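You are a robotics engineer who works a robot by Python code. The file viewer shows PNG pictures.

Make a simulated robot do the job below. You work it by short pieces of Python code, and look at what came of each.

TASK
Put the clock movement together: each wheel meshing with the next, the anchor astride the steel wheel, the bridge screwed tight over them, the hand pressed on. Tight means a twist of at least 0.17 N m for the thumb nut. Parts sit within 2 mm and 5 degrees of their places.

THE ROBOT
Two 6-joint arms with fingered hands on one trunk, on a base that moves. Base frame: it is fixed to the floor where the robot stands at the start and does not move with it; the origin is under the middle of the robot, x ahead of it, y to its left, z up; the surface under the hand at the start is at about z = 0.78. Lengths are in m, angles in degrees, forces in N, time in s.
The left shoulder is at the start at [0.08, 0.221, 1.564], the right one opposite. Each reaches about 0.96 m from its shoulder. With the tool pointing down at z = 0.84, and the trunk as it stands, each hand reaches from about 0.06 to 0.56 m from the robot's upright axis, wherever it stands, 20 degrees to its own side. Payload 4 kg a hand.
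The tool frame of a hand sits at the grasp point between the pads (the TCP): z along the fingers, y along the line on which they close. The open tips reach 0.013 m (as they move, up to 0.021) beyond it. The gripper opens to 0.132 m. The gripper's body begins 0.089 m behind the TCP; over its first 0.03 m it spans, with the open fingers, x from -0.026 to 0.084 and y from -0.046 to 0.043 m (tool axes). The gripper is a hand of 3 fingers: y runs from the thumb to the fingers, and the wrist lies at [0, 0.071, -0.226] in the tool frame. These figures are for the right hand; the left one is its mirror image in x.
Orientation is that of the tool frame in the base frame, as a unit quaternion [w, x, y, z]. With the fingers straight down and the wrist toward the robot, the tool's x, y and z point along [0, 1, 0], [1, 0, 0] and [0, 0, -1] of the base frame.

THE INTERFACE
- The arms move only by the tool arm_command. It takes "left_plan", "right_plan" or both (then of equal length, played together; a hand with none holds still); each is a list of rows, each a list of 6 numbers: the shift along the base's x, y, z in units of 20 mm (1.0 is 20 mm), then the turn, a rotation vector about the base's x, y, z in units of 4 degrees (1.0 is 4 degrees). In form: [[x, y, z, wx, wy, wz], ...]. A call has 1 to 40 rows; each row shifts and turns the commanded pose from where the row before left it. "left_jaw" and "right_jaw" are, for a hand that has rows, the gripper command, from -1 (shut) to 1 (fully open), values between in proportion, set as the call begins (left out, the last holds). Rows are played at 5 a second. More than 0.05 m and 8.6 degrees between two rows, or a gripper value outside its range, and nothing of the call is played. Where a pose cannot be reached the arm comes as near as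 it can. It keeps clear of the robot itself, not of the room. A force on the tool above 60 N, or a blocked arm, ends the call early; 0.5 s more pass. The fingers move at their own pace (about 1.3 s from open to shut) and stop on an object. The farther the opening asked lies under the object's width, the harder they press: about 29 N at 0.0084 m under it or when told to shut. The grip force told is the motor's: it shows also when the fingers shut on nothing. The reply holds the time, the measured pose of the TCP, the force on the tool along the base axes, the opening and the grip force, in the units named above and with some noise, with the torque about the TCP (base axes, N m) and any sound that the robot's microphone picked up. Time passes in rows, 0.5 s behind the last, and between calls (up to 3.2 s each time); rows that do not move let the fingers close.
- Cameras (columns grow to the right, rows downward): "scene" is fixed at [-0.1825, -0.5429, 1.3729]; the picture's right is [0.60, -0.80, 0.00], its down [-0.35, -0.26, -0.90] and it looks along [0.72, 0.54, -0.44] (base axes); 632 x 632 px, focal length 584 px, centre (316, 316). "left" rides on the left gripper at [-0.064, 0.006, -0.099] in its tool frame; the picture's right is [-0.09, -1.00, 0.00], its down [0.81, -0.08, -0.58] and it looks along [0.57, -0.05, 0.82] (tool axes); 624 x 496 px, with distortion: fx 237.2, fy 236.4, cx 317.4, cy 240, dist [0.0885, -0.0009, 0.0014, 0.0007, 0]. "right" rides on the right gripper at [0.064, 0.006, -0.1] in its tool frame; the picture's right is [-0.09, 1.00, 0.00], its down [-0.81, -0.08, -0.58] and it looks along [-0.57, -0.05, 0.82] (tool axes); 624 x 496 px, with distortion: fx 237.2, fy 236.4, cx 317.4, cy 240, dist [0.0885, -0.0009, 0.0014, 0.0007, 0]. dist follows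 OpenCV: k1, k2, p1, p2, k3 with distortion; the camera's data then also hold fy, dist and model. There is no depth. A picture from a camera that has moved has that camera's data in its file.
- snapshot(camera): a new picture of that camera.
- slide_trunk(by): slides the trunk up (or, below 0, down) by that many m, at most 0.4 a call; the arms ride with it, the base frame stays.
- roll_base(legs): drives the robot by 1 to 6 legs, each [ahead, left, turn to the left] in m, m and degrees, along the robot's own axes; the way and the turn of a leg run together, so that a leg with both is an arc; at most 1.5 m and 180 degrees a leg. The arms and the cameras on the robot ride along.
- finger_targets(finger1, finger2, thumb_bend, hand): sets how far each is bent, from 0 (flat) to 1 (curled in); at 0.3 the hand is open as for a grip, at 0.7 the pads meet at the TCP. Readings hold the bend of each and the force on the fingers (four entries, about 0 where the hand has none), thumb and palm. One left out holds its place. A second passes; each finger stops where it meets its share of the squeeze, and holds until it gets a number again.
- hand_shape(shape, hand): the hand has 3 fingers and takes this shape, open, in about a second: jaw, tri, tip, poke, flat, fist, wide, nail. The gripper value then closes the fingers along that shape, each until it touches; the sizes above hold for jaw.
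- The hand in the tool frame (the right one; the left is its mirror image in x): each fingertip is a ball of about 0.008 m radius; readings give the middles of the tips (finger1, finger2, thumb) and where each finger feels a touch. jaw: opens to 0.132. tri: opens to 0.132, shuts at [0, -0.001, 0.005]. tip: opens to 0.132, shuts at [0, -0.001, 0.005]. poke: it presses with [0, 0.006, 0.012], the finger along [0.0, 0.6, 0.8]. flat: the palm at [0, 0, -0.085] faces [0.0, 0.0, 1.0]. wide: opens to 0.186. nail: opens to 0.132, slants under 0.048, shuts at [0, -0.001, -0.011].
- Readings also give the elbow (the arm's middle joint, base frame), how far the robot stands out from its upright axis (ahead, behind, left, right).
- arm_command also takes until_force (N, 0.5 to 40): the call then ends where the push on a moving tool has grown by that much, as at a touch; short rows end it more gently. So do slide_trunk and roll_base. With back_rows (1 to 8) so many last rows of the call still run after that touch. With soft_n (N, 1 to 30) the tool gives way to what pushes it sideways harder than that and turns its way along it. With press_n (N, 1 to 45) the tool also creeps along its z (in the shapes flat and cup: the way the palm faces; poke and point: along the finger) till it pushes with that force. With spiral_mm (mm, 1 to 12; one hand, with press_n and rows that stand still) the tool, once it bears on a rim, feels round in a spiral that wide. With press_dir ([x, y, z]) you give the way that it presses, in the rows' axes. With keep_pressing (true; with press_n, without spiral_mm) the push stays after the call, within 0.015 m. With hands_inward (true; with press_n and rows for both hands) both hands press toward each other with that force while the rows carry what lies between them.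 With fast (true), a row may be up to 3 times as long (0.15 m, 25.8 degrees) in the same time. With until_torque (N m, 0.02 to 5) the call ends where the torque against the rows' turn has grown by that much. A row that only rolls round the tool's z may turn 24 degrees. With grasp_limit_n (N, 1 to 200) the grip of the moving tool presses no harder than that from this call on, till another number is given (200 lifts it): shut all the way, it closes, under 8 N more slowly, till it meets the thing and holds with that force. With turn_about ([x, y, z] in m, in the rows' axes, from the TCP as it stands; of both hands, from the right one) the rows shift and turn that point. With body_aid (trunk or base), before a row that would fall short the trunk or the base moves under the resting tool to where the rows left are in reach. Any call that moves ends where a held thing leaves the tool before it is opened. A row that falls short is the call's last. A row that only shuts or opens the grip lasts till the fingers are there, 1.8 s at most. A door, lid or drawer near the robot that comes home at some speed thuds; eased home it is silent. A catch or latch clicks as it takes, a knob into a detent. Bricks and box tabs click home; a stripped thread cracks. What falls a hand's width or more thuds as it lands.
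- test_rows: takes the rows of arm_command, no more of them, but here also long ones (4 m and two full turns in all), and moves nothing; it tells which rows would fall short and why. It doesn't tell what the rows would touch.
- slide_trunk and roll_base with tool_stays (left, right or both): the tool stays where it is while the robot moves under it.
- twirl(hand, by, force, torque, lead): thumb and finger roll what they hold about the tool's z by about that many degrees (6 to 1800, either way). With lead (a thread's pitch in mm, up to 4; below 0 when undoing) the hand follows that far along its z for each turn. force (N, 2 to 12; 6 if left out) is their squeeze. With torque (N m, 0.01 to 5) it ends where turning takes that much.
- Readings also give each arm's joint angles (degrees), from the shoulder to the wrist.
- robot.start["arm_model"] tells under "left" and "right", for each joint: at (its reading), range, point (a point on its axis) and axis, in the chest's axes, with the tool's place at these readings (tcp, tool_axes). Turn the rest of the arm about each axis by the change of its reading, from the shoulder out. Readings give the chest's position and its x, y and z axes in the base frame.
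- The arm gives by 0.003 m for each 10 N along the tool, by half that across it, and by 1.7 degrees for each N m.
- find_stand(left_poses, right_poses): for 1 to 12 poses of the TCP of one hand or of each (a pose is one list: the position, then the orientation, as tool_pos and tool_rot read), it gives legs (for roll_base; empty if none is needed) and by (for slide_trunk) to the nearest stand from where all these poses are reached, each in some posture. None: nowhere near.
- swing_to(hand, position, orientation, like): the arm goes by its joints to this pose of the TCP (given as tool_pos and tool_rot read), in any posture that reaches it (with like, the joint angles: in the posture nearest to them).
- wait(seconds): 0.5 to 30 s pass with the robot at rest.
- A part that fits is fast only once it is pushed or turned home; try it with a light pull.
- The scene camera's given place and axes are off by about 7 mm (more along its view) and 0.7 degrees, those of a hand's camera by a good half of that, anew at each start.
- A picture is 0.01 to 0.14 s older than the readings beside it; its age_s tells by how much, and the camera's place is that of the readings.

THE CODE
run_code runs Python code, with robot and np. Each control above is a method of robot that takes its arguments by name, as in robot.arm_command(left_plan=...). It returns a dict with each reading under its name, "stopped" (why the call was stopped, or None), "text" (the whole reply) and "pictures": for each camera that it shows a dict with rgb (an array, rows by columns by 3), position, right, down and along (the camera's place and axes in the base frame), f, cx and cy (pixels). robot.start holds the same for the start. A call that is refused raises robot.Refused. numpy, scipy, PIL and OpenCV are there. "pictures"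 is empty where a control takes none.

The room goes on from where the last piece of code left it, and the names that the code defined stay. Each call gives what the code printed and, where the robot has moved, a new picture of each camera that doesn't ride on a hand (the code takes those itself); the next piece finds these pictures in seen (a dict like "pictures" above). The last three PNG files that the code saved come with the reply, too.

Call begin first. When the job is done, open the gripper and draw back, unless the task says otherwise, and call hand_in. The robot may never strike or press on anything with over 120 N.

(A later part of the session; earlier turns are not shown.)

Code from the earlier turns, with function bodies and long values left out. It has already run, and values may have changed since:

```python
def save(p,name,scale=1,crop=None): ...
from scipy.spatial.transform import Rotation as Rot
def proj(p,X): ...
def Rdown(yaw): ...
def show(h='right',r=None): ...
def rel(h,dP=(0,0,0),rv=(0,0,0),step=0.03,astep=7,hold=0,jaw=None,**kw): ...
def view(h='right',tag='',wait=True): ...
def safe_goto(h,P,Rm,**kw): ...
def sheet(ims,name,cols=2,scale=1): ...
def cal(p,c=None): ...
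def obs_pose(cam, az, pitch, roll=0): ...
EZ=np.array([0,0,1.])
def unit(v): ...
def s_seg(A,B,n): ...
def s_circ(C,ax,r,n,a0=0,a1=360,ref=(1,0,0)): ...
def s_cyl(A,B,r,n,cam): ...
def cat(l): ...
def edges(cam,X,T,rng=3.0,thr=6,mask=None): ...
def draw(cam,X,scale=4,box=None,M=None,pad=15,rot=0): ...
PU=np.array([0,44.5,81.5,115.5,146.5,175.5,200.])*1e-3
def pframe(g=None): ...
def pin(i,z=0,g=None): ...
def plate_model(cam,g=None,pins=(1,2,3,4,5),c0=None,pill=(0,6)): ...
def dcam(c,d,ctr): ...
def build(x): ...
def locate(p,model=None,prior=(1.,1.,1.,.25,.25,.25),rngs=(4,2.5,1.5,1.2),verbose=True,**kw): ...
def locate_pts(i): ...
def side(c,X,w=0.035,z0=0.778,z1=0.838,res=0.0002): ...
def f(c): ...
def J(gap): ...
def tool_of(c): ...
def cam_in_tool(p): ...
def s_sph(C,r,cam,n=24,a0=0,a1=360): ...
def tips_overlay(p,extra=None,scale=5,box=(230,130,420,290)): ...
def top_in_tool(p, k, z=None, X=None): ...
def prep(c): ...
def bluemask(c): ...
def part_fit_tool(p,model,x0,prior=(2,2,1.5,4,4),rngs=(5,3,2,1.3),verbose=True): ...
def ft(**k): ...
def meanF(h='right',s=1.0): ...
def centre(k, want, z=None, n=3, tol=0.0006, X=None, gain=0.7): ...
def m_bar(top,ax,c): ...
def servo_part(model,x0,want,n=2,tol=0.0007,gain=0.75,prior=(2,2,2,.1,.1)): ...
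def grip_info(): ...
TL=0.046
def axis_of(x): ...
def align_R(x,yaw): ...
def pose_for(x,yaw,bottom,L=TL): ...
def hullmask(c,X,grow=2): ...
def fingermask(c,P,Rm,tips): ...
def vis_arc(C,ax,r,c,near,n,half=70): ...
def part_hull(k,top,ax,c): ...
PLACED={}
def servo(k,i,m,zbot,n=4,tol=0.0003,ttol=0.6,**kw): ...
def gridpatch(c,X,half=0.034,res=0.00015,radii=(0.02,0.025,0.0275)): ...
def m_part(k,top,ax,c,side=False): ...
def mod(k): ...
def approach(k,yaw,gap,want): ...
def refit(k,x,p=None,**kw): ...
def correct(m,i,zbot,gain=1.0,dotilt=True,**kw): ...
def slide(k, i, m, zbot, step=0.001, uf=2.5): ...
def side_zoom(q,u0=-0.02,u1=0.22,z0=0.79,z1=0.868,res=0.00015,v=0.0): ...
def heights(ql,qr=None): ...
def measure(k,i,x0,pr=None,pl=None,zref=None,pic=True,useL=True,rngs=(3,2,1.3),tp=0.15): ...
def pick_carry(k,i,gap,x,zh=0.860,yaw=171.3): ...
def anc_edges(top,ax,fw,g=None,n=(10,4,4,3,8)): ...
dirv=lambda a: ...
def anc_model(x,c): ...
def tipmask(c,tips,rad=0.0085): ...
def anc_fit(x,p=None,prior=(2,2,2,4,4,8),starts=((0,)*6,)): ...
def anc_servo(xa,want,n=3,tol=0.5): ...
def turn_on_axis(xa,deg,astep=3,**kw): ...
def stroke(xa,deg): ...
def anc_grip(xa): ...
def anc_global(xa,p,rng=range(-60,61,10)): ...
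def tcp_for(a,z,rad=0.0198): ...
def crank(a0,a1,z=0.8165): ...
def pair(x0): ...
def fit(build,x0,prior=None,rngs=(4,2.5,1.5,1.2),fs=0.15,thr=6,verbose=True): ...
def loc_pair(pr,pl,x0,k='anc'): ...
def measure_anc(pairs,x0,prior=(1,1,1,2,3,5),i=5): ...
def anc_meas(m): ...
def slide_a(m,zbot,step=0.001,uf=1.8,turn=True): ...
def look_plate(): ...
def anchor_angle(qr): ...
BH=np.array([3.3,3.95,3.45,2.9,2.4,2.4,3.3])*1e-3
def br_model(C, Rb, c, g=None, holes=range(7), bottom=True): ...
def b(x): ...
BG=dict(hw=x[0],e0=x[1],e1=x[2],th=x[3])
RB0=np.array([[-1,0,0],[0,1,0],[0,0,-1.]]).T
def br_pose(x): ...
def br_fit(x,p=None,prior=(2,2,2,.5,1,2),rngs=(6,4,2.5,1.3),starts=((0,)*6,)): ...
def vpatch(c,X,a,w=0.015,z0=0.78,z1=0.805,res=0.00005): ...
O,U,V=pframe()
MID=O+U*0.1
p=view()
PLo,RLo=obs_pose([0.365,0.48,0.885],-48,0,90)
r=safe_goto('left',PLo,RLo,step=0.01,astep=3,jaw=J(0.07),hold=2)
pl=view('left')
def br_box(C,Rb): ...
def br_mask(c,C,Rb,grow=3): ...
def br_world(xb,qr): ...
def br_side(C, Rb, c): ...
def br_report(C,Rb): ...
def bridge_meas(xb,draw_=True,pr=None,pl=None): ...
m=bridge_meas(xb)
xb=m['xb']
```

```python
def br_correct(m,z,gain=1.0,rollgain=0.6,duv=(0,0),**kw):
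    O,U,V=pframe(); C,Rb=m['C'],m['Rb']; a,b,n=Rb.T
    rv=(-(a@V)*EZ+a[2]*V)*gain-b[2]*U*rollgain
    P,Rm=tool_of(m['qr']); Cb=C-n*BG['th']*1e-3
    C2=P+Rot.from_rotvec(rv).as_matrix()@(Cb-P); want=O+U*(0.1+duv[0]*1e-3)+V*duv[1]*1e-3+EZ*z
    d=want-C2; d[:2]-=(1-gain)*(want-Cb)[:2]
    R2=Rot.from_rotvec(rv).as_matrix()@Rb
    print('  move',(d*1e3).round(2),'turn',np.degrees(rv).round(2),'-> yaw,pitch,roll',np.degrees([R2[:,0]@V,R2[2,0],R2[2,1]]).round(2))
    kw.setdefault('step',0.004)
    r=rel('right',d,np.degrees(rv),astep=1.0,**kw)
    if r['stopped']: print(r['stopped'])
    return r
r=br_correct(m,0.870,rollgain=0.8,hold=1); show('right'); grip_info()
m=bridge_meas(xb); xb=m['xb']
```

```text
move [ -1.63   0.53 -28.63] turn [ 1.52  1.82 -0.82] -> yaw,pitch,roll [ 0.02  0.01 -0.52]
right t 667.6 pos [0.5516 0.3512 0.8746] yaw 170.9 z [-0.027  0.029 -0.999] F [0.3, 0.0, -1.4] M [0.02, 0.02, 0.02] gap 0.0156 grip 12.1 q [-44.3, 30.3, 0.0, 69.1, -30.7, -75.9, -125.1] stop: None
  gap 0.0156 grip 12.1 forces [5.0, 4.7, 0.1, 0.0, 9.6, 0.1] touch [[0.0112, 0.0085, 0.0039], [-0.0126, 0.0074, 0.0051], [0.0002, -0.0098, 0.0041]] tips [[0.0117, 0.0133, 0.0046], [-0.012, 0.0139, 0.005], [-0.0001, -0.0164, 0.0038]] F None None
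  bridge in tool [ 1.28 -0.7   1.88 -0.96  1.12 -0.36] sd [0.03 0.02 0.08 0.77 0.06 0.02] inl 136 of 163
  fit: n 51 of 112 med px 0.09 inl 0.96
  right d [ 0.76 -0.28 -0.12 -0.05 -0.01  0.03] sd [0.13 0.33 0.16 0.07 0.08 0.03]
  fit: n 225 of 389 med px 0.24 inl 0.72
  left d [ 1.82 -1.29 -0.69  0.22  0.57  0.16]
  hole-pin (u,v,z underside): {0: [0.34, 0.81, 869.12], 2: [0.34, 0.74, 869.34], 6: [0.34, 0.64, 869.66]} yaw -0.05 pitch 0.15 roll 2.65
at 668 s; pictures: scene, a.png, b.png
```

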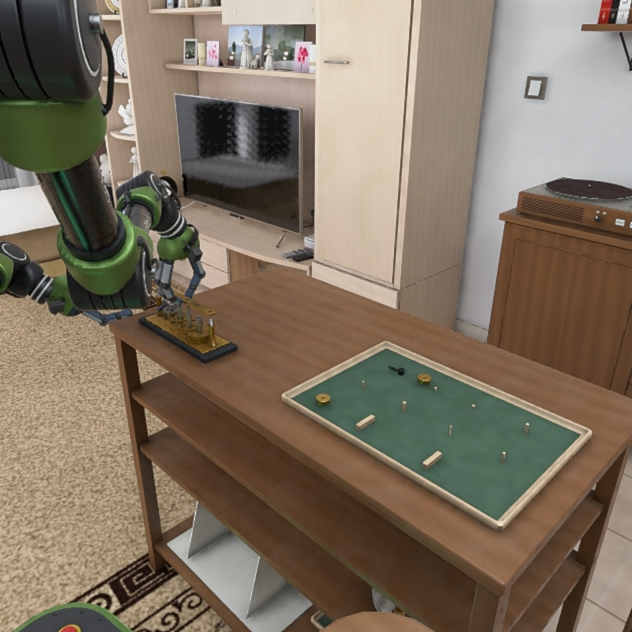

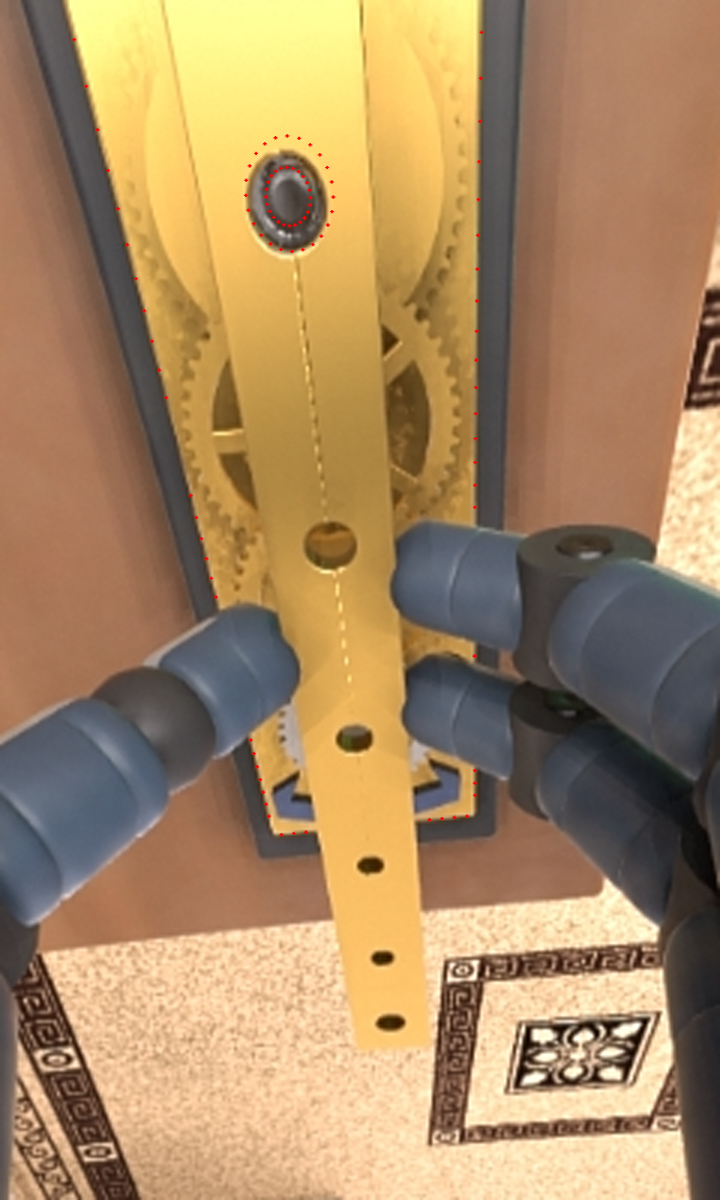

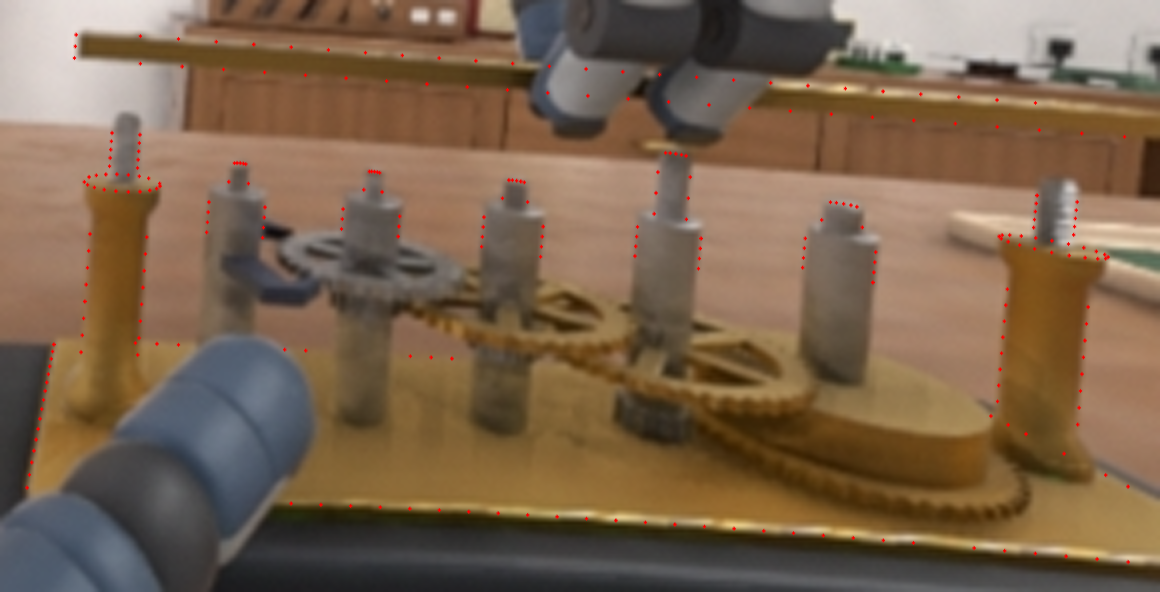

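```python
r=br_correct(m,0.8615,rollgain=0.5,hold=1,step=0.003,until_force=2); show('right'); grip_info()
m=bridge_meas(xb); xb=m['xb']
```

```text
move [ 0.51 -0.4  -7.9 ] turn [-0.35 -1.29  0.05] -> yaw,pitch,roll [0.   0.   1.33]
right t 669.5 pos [0.5513 0.3511 0.8672] yaw 171.0 z [-0.009  0.026 -1.   ] F [-0.1, -0.2, -1.9] M [-0.07, 0.01, 0.01] gap 0.0155 grip 12.1 q [-44.5, 29.8, 0.0, 68.5, -31.8, -74.4, -124.1] stop: None
  gap 0.0155 grip 12.1 forces [5.1, 4.5, 0.0, 0.1, 9.6, 0.1] touch [[0.0108, 0.0079, 0.0038], [-0.0121, 0.0079, 0.0048], [0.0004, -0.0096, 0.0039]] tips [[0.0117, 0.0133, 0.0046], [-0.012, 0.0139, 0.005], [-0.0001, -0.0164, 0.0038]] F None None
  bridge in tool [ 1.25 -0.69  1.95  0.35  1.08 -0.34] sd [0.03 0.02 0.08 0.74 0.05 0.02] inl 129 of 165
  fit: n 55 of 112 med px 0.15 inl 0.95
  right d [-0.17 -0.33 -0.06 -0.07  0.01 -0.04] sd [0.13 0.35 0.15 0.07 0.08 0.04]
  fit: n 219 of 389 med px 0.23 inl 0.73
  left d [ 1.87 -1.14 -0.89  0.15  0.55  0.12]
  hole-pin (u,v,z underside): {0: [-0.66, 0.47, 860.76], 2: [-0.66, 0.49, 861.05], 6: [-0.66, 0.53, 861.46]} yaw 0.02 pitch 0.20 roll 0.37
at 670 s; pictures: scene, a.png, b.png
```

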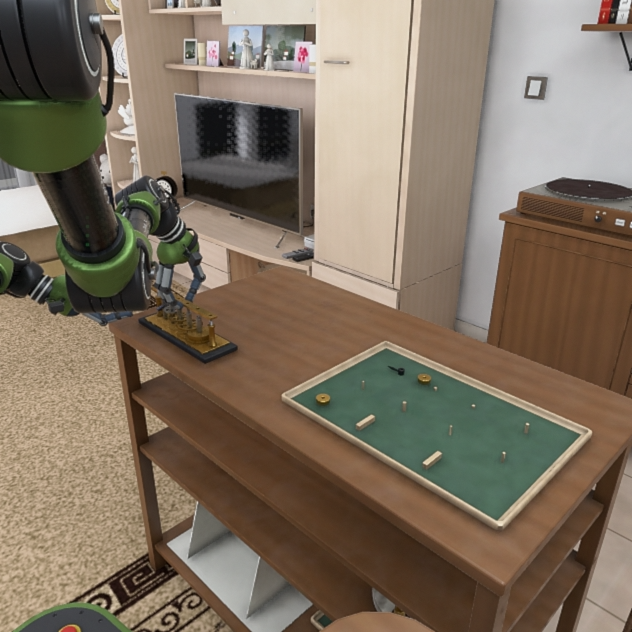

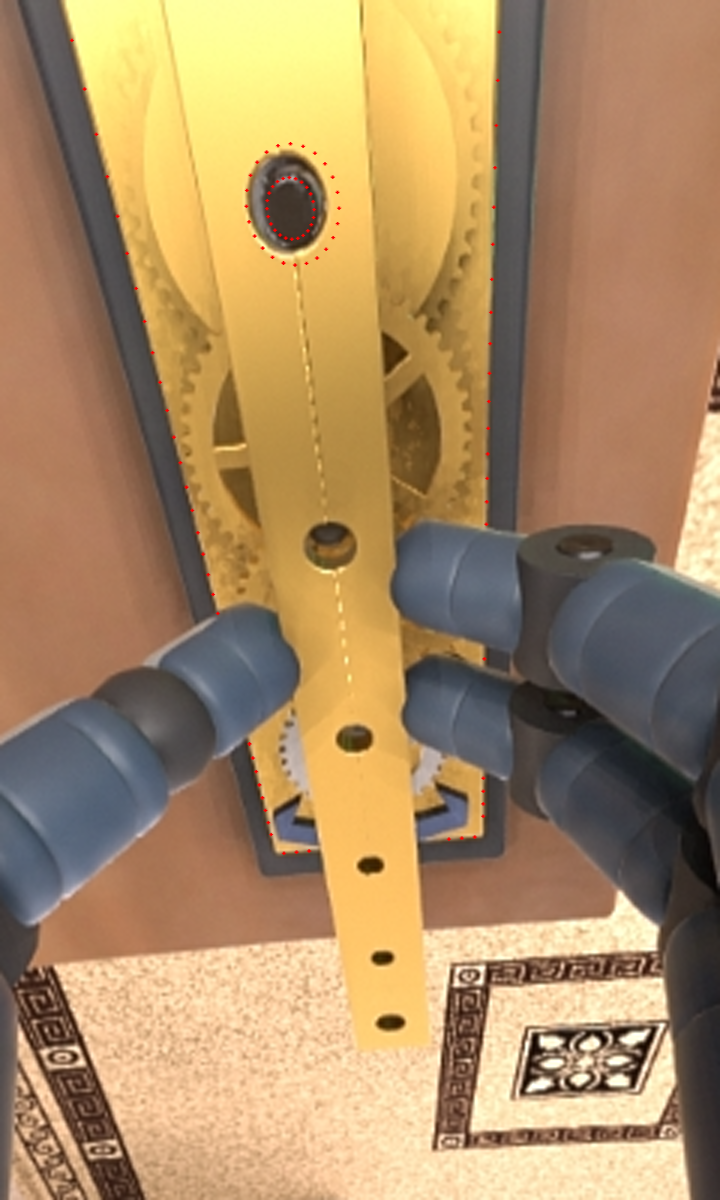

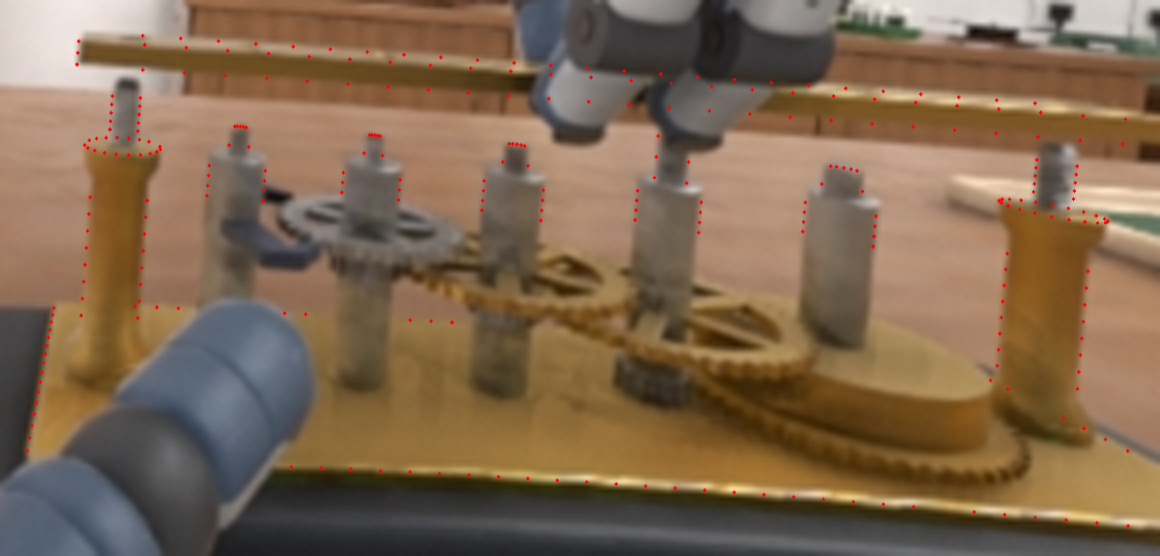

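```python
def hole_zoom(m,name='c.png'):
    qr=m['qr']; C,Rb=m['C'],m['Rb']; ims=[]
    for j,z,r_ in ((1,0.8492,0.0034),(2,0.8574,0.003),(6,0.857,0.003)):
        h=C+Rb[:,0]*(PU[j]-0.1); uv=proj(qr,h); s=24 if j==1 else 15; box=(int(uv[0]-s),int(uv[1]-s),int(uv[0]+s),int(uv[1]+s))
        q=dict(qr); q['rgb']=(255*(qr['rgb']/255.)**0.55).astype(np.uint8)
        ims.append(draw(q,s_circ(pin(j,z),EZ,r_,20)[0],200//s,box))
    sheet(ims,name,3)
r=br_correct(m,0.860,rollgain=0.0,hold=1,step=0.002,until_force=2); show('right'); grip_info()
m=bridge_meas(xb); xb=m['xb']; hole_zoom(m,'a.png')
```

```text
move [ 0.6   0.6  -1.12] turn [-0.2   0.03 -0.02] -> yaw,pitch,roll [0.   0.   0.37]
right t 670.8 pos [0.5527 0.3514 0.8684] yaw 170.5 z [-0.006  0.019 -1.   ] F [-0.1, -0.1, -0.8] M [0.01, 0.02, -0.01] gap 0.0155 grip 11.9 q [-44.7, 30.2, 0.0, 67.7, -32.4, -74.4, -123.5] stop: None
  gap 0.0155 grip 11.9 forces [5.0, 4.5, 0.0, 0.0, 9.5, 0.0] touch [[0.0108, 0.0084, 0.0043], [-0.0122, 0.0076, 0.0049], [0.0006, -0.01, 0.0042]] tips [[0.0117, 0.0133, 0.0046], [-0.012, 0.0139, 0.005], [-0.0001, -0.0164, 0.0038]] F None None
  bridge in tool [ 1.27 -0.7   1.91  0.3   1.11 -0.36] sd [0.03 0.02 0.08 0.72 0.05 0.02] inl 128 of 166
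  fit: n 47 of 112 med px 0.14 inl 0.94
  right d [ 1.07 -0.07  0.81 -0.02 -0.    0.04] sd [0.12 0.34 0.16 0.07 0.08 0.03]
  fit: n 221 of 389 med px 0.21 inl 0.72
  left d [ 1.91 -1.2  -0.79  0.2   0.58  0.14]
  hole-pin (u,v,z underside): {0: [-0.18, 0.15, 860.99], 2: [-0.18, -0.46, 860.74], 6: [-0.18, -1.34, 860.38]} yaw -0.43 pitch -0.17 roll 0.18
at 671 s; pictures: scene, b.png, a.png
```

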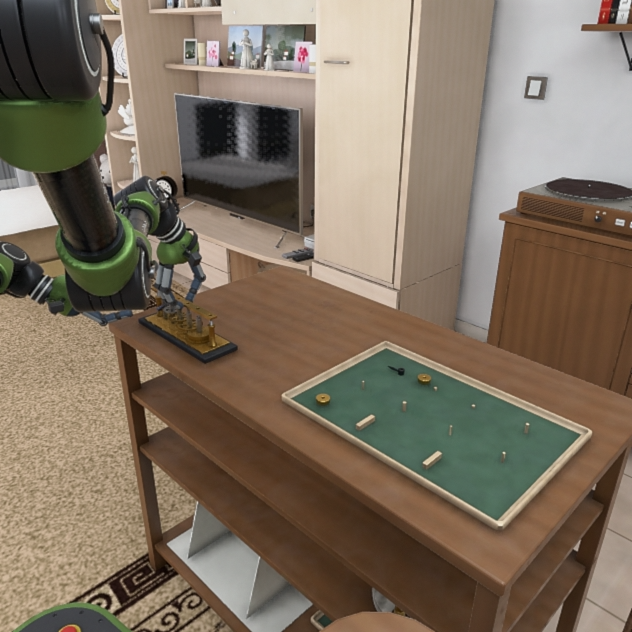

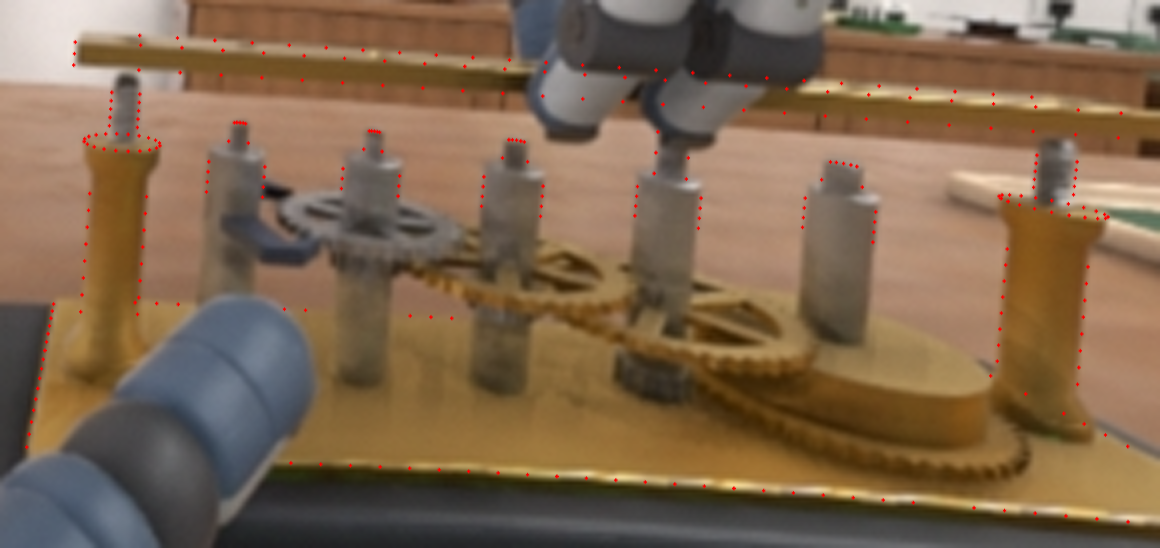

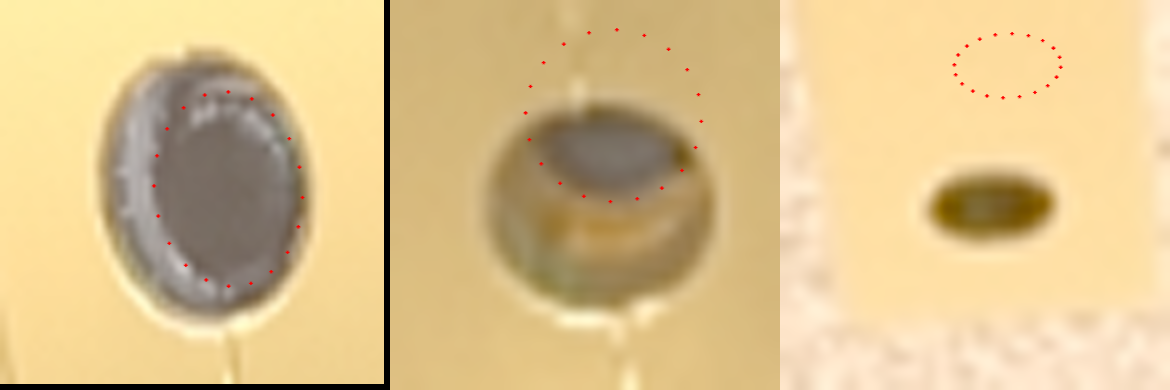

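```python
for k in range(4):
    o=m['o']; e=max(np.hypot(*o[j][:2]) for j in (0,6))
    if e<0.45: break
    r=br_correct(m,0.8603,gain=0.7,rollgain=0.0,hold=1,step=0.002,until_force=2); show('right')
    m=bridge_meas(xb); xb=m['xb']
hole_zoom(m,'a.png')
```

```text
move [-0.4   0.17 -0.38] turn [ 0.12 -0.02  0.3 ] -> yaw,pitch,roll [-0.13 -0.05  0.18]
right t 671.8 pos [0.5517 0.3512 0.8663] yaw 170.9 z [-0.006  0.019 -1.   ] F [0.1, -0.5, -1.0] M [0.04, -0.02, -0.01] gap 0.0155 grip 12.2 q [-44.7, 30.1, 0.0, 67.8, -32.2, -74.2, -123.9] stop: None
  bridge in tool [ 1.38 -0.17  2.04  2.7  -0.04  0.49] sd [0.03 0.02 0.08 0.75 0.05 0.02] inl 130 of 164
  fit: n 55 of 112 med px 0.11 inl 0.95
  right d [ 0.27  0.12 -0.94 -0.04  0.    0.  ] sd [0.12 0.33 0.14 0.07 0.08 0.03]
  fit: n 216 of 389 med px 0.25 inl 0.75
  left d [ 1.84 -1.11 -0.93  0.13  0.51  0.1 ]
  hole-pin (u,v,z underside): {0: [0.4, 1.49, 858.36], 2: [0.38, 0.35, 859.88], 6: [0.35, -1.29, 862.09]} yaw -0.80 pitch 1.07 roll -2.24
  move [ 0.03 -0.18  0.06] turn [-0.74  0.11  0.56] -> yaw,pitch,roll [-0.24  0.32 -2.25]
right t 673.0 pos [0.5527 0.3514 0.8663] yaw 171.4 z [-0.009  0.011 -1.   ] F [-0.7, -0.2, -1.7] M [-0.01, -0.01, 0.02] gap 0.015 grip 12.0 q [-44.7, 30.2, 0.0, 67.5, -32.2, -74.2, -124.6] stop: None
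  bridge in tool [ 1.38 -0.14  2.08  1.84 -0.17  0.5 ] sd [0.03 0.02 0.07 0.83 0.05 0.02] inl 133 of 162
  fit: n 54 of 112 med px 0.09 inl 0.96
  right d [ 0.11 -1.18  0.87 -0.05  0.   -0.04] sd [0.12 0.34 0.14 0.07 0.08 0.03]
  fit: n 218 of 389 med px 0.23 inl 0.72
  left d [ 1.85 -1.17 -0.93  0.16  0.51  0.11]
  hole-pin (u,v,z underside): {0: [-0.48, 0.82, 858.84], 2: [-0.48, 0.42, 859.57], 6: [-0.49, -0.16, 860.62]} yaw -0.28 pitch 0.51 roll -1.28
  move [0.28 0.34 0.56] turn [-0.35  0.05  0.2 ] -> yaw,pitch,roll [-0.08  0.15 -1.28]
right t 674.2 pos [0.5517 0.3518 0.8668] yaw 171.6 z [-0.013 -0.    -1.   ] F [0.6, 0.8, -1.4] M [0.0, 0.01, -0.01] gap 0.015 grip 11.9 q [-44.9, 30.8, 0.0, 66.7, -32.6, -74.5, -124.6] stop: None
  bridge in tool [ 1.36 -0.15  2.06  1.35 -0.18  0.49] sd [0.03 0.02 0.08 0.81 0.05 0.02] inl 136 of 165
  fit: n 58 of 112 med px 0.13 inl 0.95
  right d [-0.95 -0.06 -0.64 -0.01  0.01  0.12] sd [0.12 0.32 0.15 0.07 0.08 0.03]
  fit: n 219 of 389 med px 0.22 inl 0.75
  left d [ 1.96 -1.2  -0.8   0.18  0.6   0.12]
  hole-pin (u,v,z underside): {0: [0.58, 0.57, 860.94], 2: [0.58, 0.23, 860.72], 6: [0.58, -0.27, 860.4]} yaw -0.24 pitch -0.15 roll -0.82
  move [ 0.04 -0.43 -0.36] turn [ 0.11 -0.02  0.17] -> yaw,pitch,roll [-0.07 -0.05 -0.82]
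right t 675.3 pos [0.5521 0.3505 0.8672] yaw 172.0 z [-0.014 -0.002 -1.   ] F [-0.4, 0.0, -2.0] M [0.04, 0.01, -0.01] gap 0.015 grip 11.5 q [-44.8, 30.6, 0.0, 67.0, -32.4, -74.3, -125.2] stop: None
  bridge in tool [ 1.36 -0.15  2.11  3.51 -0.15  0.49] sd [0.03 0.02 0.08 0.82 0.05 0.02] inl 134 of 164
  fit: n 50 of 112 med px 0.08 inl 0.94
  right d [ 1.49 -0.4   0.21 -0.03 -0.01 -0.01] sd [0.12 0.32 0.15 0.07 0.08 0.03]
  fit: n 220 of 389 med px 0.24 inl 0.75
  left d [ 1.87 -1.18 -0.88  0.17  0.54  0.12]
  hole-pin (u,v,z underside): {0: [0.32, -0.4, 860.47], 2: [0.31, -0.04, 860.21], 6: [0.31, 0.48, 859.84]} yaw 0.25 pitch -0.18 roll -2.84
at 676 s; pictures: scene, b.png, a.png
```

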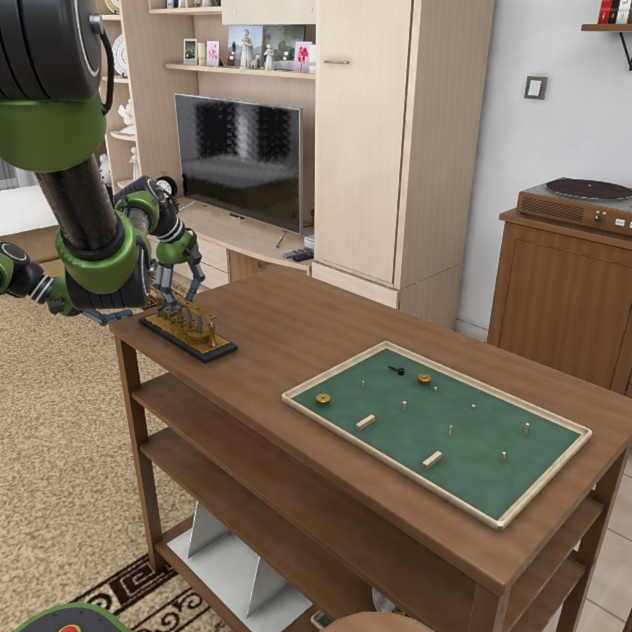

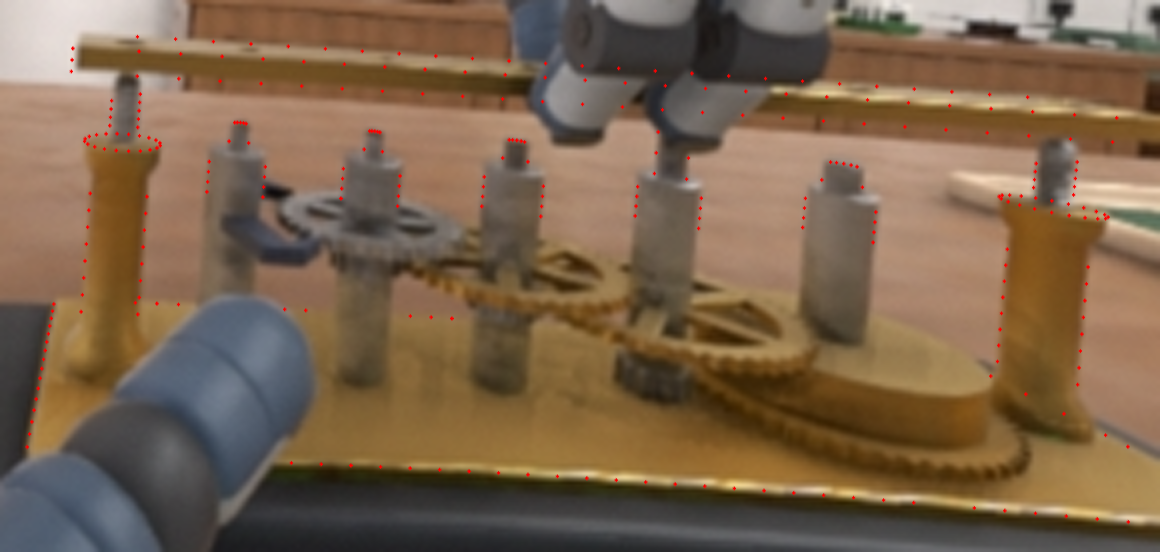

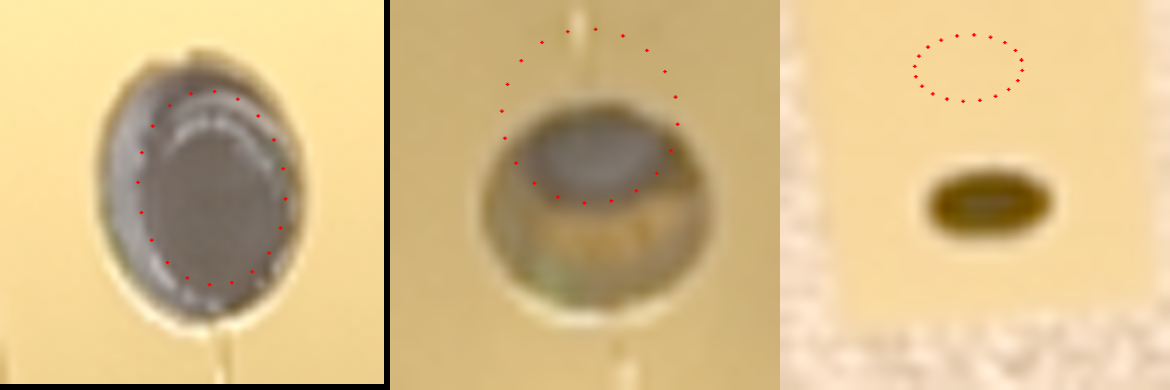

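```python
r=rel('right',[0,0,-0.004],step=0.001,hold=2,until_force=2.5); show('right'); grip_info()
m=bridge_meas(xb); xb=m['xb']; hole_zoom(m,'a.png'); print(meanF('right',1.0))
```

```text
right t 677.3 pos [0.5515 0.3513 0.8628] yaw 172.1 z [-0.014 -0.002 -1.   ] F [0.2, 0.0, -2.0] M [0.02, 0.03, 0.0] gap 0.015 grip 12.2 q [-44.8, 30.5, 0.0, 66.5, -32.4, -73.8, -124.9] stop: None
  gap 0.015 grip 12.2 forces [4.0, 4.8, 0.0, 0.0, 9.0, 0.2] touch [[0.0117, 0.0086, 0.0051], [-0.0102, 0.0096, 0.0045], [-0.0005, -0.0089, 0.0044]] tips [[0.0123, 0.0159, 0.005], [-0.012, 0.0139, 0.005], [0.0001, -0.0156, 0.0031]] F [0.2, -0.11, -1.51] None
  bridge in tool [ 1.37 -0.14  2.08  2.55 -0.25  0.55] sd [0.03 0.02 0.07 0.9  0.05 0.02] inl 137 of 164
  fit: n 51 of 112 med px 0.13 inl 0.96
  right d [ 0.19  0.21  1.58 -0.03 -0.   -0.02] sd [0.12 0.34 0.14 0.07 0.08 0.03]
  fit: n 210 of 389 med px 0.22 inl 0.77
  left d [ 1.79 -1.07 -0.97  0.13  0.48  0.1 ]
  hole-pin (u,v,z underside): {0: [-0.46, -0.46, 856.55], 2: [-0.46, -0.08, 856.57], 6: [-0.46, 0.48, 856.61]} yaw 0.27 pitch 0.02 roll -1.93
[ 0.27 -0.16 -1.59]
at 679 s; pictures: scene, b.png, a.png
```

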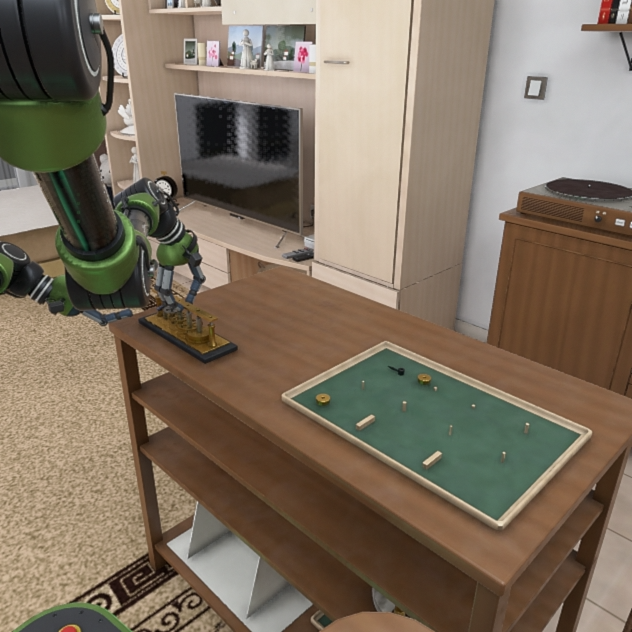

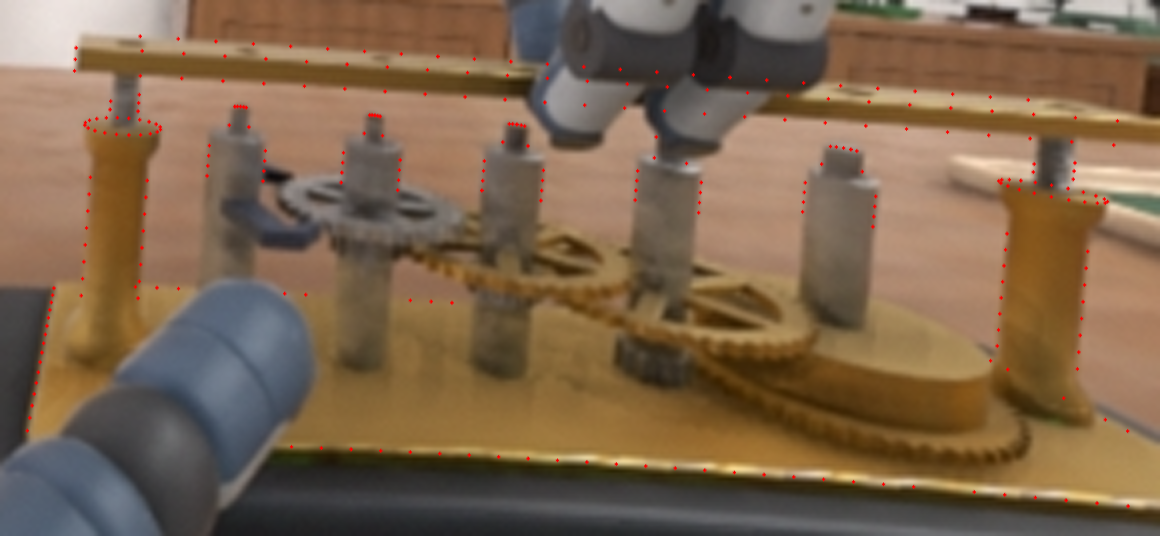

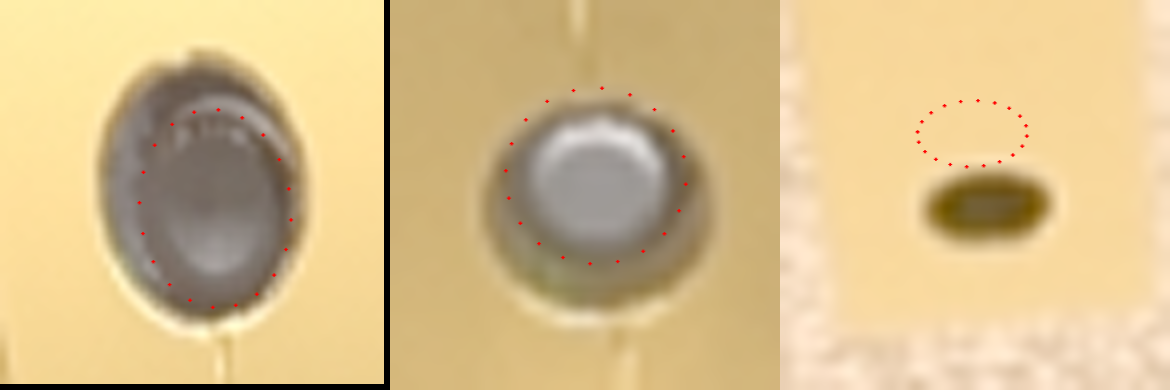

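```python
r=rel('right',[0,0,-0.004],step=0.001,hold=2,until_force=2.5); show('right'); grip_info()
m=bridge_meas(xb); xb=m['xb']; hole_zoom(m,'a.png'); print(meanF('right',1.0))
```

```text
right t 680.3 pos [0.5516 0.3497 0.8589] yaw 172.1 z [-0.011 -0.002 -1.   ] F [0.7, 0.4, -1.3] M [0.01, 0.01, -0.03] gap 0.015 grip 12.2 q [-44.8, 30.5, 0.0, 65.8, -32.5, -73.2, -124.6] stop: None
  gap 0.015 grip 12.2 forces [4.0, 5.0, 0.0, 0.0, 9.2, 0.0] touch [[0.0125, 0.0095, 0.0053], [-0.0108, 0.0095, 0.0046], [0.0004, -0.0089, 0.0038]] tips [[0.0123, 0.0159, 0.005], [-0.012, 0.0139, 0.005], [0.0001, -0.0156, 0.0031]] F [-0.39, -0.12, -1.11] None
  bridge in tool [ 1.34 -0.12  1.95  2.64 -0.04  0.5 ] sd [0.03 0.02 0.08 0.85 0.05 0.02] inl 132 of 163
  fit: n 53 of 112 med px 0.09 inl 0.94
  right d [-0.77 -0.8   1.08 -0.05  0.01  0.12] sd [0.11 0.32 0.13 0.07 0.08 0.03]
  fit: n 177 of 389 med px 0.22 inl 0.76
  left d [ 1.97 -1.15 -0.77  0.22  0.6   0.11]
  hole-pin (u,v,z underside): {0: [0.05, -0.64, 852.82], 2: [0.04, -0.24, 852.43], 6: [0.04, 0.35, 851.87]} yaw 0.28 pitch -0.27 roll -1.96
[ 0.24  0.56 -1.45]
at 682 s; pictures: scene, b.png, a.png
```

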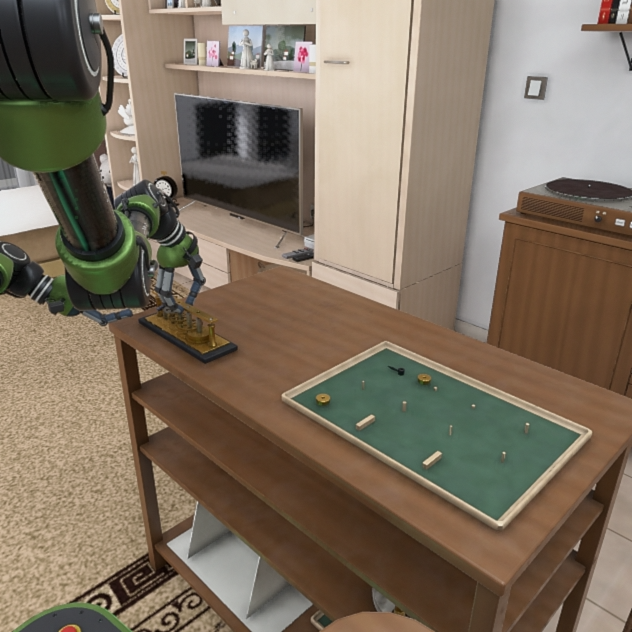

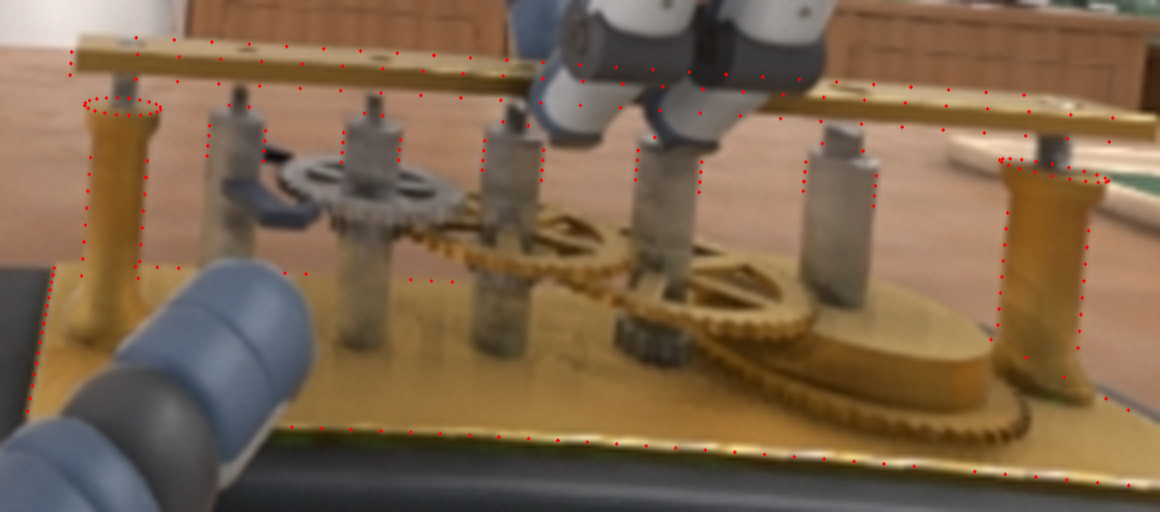

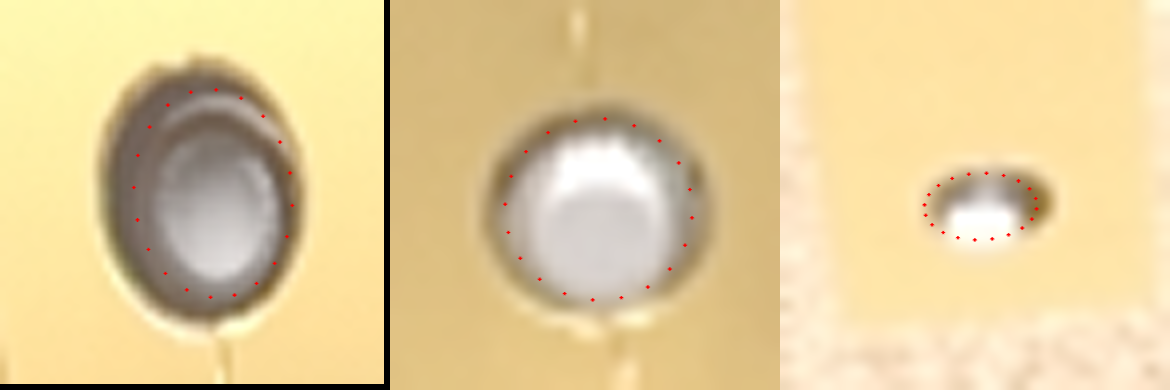

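```python
r=rel('right',[0,0,-0.005],step=0.001,hold=2,until_force=2.5); show('right'); grip_info()
m=bridge_meas(xb); xb=m['xb']; hole_zoom(m,'a.png'); print(meanF('right',1.0))
```

```text
right t 683.5 pos [0.5522 0.3507 0.8525] yaw 172.1 z [-0.014 -0.002 -1.   ] F [-0.5, 0.4, -0.7] M [-0.01, 0.0, 0.01] gap 0.015 grip 12.4 q [-44.8, 30.6, 0.0, 64.9, -32.6, -72.5, -124.1] stop: None
  gap 0.015 grip 12.4 forces [4.7, 5.2, 0.0, 0.0, 9.7, 0.0] touch [[0.0121, 0.0092, 0.0053], [-0.0115, 0.0076, 0.0044], [0.0001, -0.0085, 0.0046]] tips [[0.0123, 0.0159, 0.005], [-0.012, 0.0139, 0.005], [0.0001, -0.0156, 0.0031]] F [-0.26, 0.21, -1.74] None
  bridge in tool [ 1.58 -0.21  1.91  1.2  -0.35  0.74] sd [0.04 0.02 0.09 0.85 0.06 0.02] inl 114 of 159
  fit: n 49 of 112 med px 0.11 inl 0.94
  right d [ 0.34 -0.74  1.03 -0.08  0.01 -0.07] sd [0.11 0.35 0.13 0.07 0.08 0.03]
  fit: n 128 of 389 med px 0.22 inl 0.78
  left d [ 2.12 -1.14 -0.74  0.21  0.61  0.08]
  hole-pin (u,v,z underside): {0: [-0.6, -0.22, 847.94], 2: [-0.6, -0.27, 847.93], 6: [-0.6, -0.33, 847.92]} yaw -0.03 pitch -0.00 roll -0.59
[-0.07  0.13 -1.62]
at 685 s; pictures: scene, b.png, a.png
```

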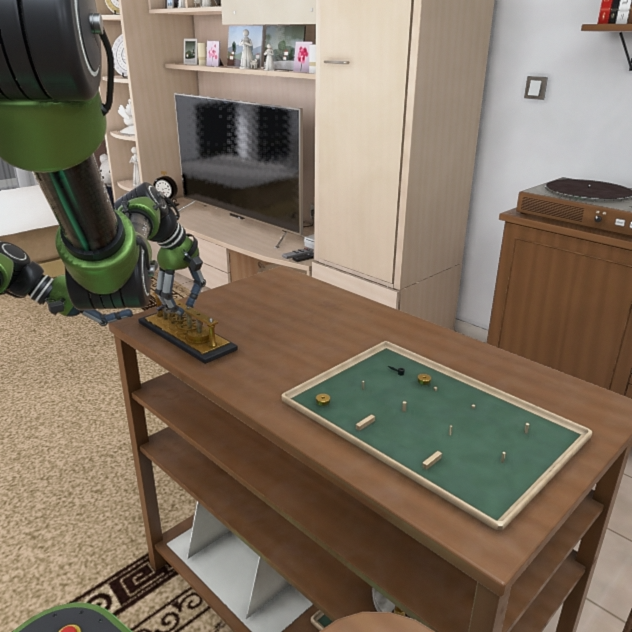

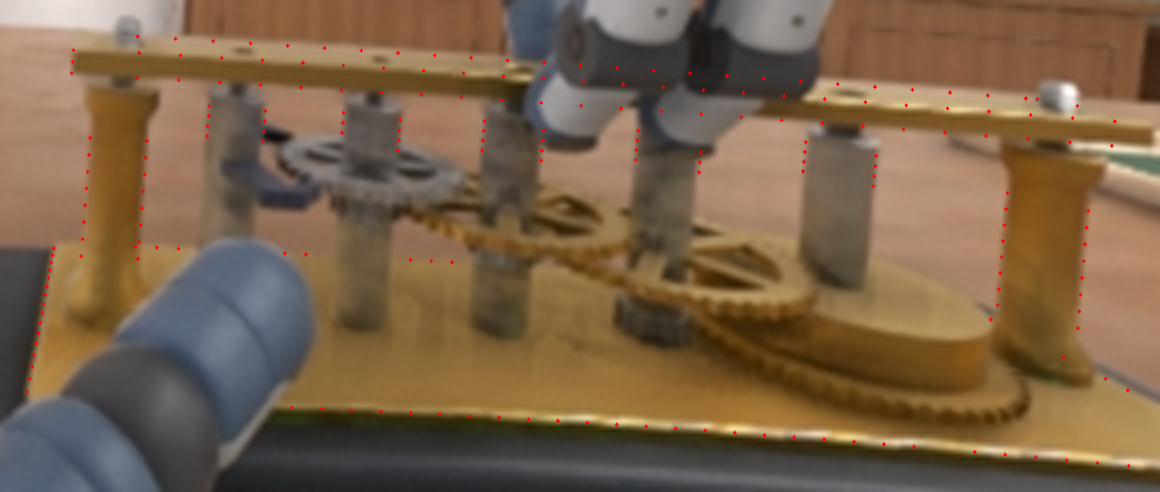

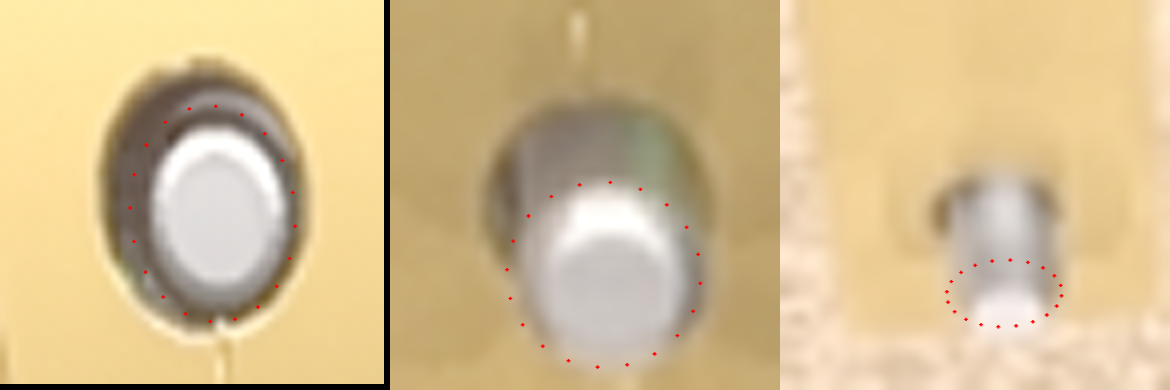

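```python
r=rel('right',[0,0,-0.0045],step=0.001,hold=2,until_force=2.5); show('right'); grip_info()
m=bridge_meas(xb); xb=m['xb']; hole_zoom(m,'a.png'); print(meanF('right',1.0))
```

```text
right t 687.0 pos [0.5523 0.3529 0.8504] yaw 172.1 z [-0.014 -0.002 -1.   ] F [0.4, -0.1, 0.6] M [-0.04, 0.01, -0.01] gap 0.015 grip 11.9 q [-44.9, 30.5, 0.0, 64.4, -32.8, -72.1, -123.7] stop: stopped in row 7 (right hand): the force on the tool changed by as much as was asked; the commanded pose now lies on the row's line, as far along as the tool got
  gap 0.015 grip 11.9 forces [4.7, 5.5, 0.0, 0.1, 10.5, 0.0] touch [[0.0124, 0.0088, 0.0047], [-0.0108, 0.0074, 0.0048], [0.0003, -0.0092, 0.0032]] tips [[0.012, 0.0142, 0.0051], [-0.012, 0.0139, 0.005], [0.0001, -0.0156, 0.0031]] F [0.05, -0.26, 0.36] stopped in row 7 (right hand): the force on the tool changed by as much as was asked; the commanded pose now lies on the row's line, as far along as the tool got
  bridge in tool [ 1.4  -0.28  2.35 -0.87 -0.55  0.7 ] sd [0.04 0.02 0.1  0.89 0.07 0.02] inl 114 of 164
  fit: n 48 of 112 med px 0.12 inl 0.92
  right d [ 0.22 -0.81  0.64 -0.08  0.01 -0.04] sd [0.11 0.41 0.12 0.07 0.08 0.03]
  fit: n 124 of 389 med px 0.20 inl 0.78
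  left d [ 2.13 -0.51 -0.19  0.26  0.65  0.08]
  hole-pin (u,v,z underside): {0: [-0.31, 0.6, 843.46], 2: [-0.31, 0.58, 843.77], 6: [-0.32, 0.55, 844.23]} yaw -0.01 pitch 0.22 roll 1.51
[-0.11  0.23 -0.94]
at 689 s; pictures: scene, b.png, a.png
```

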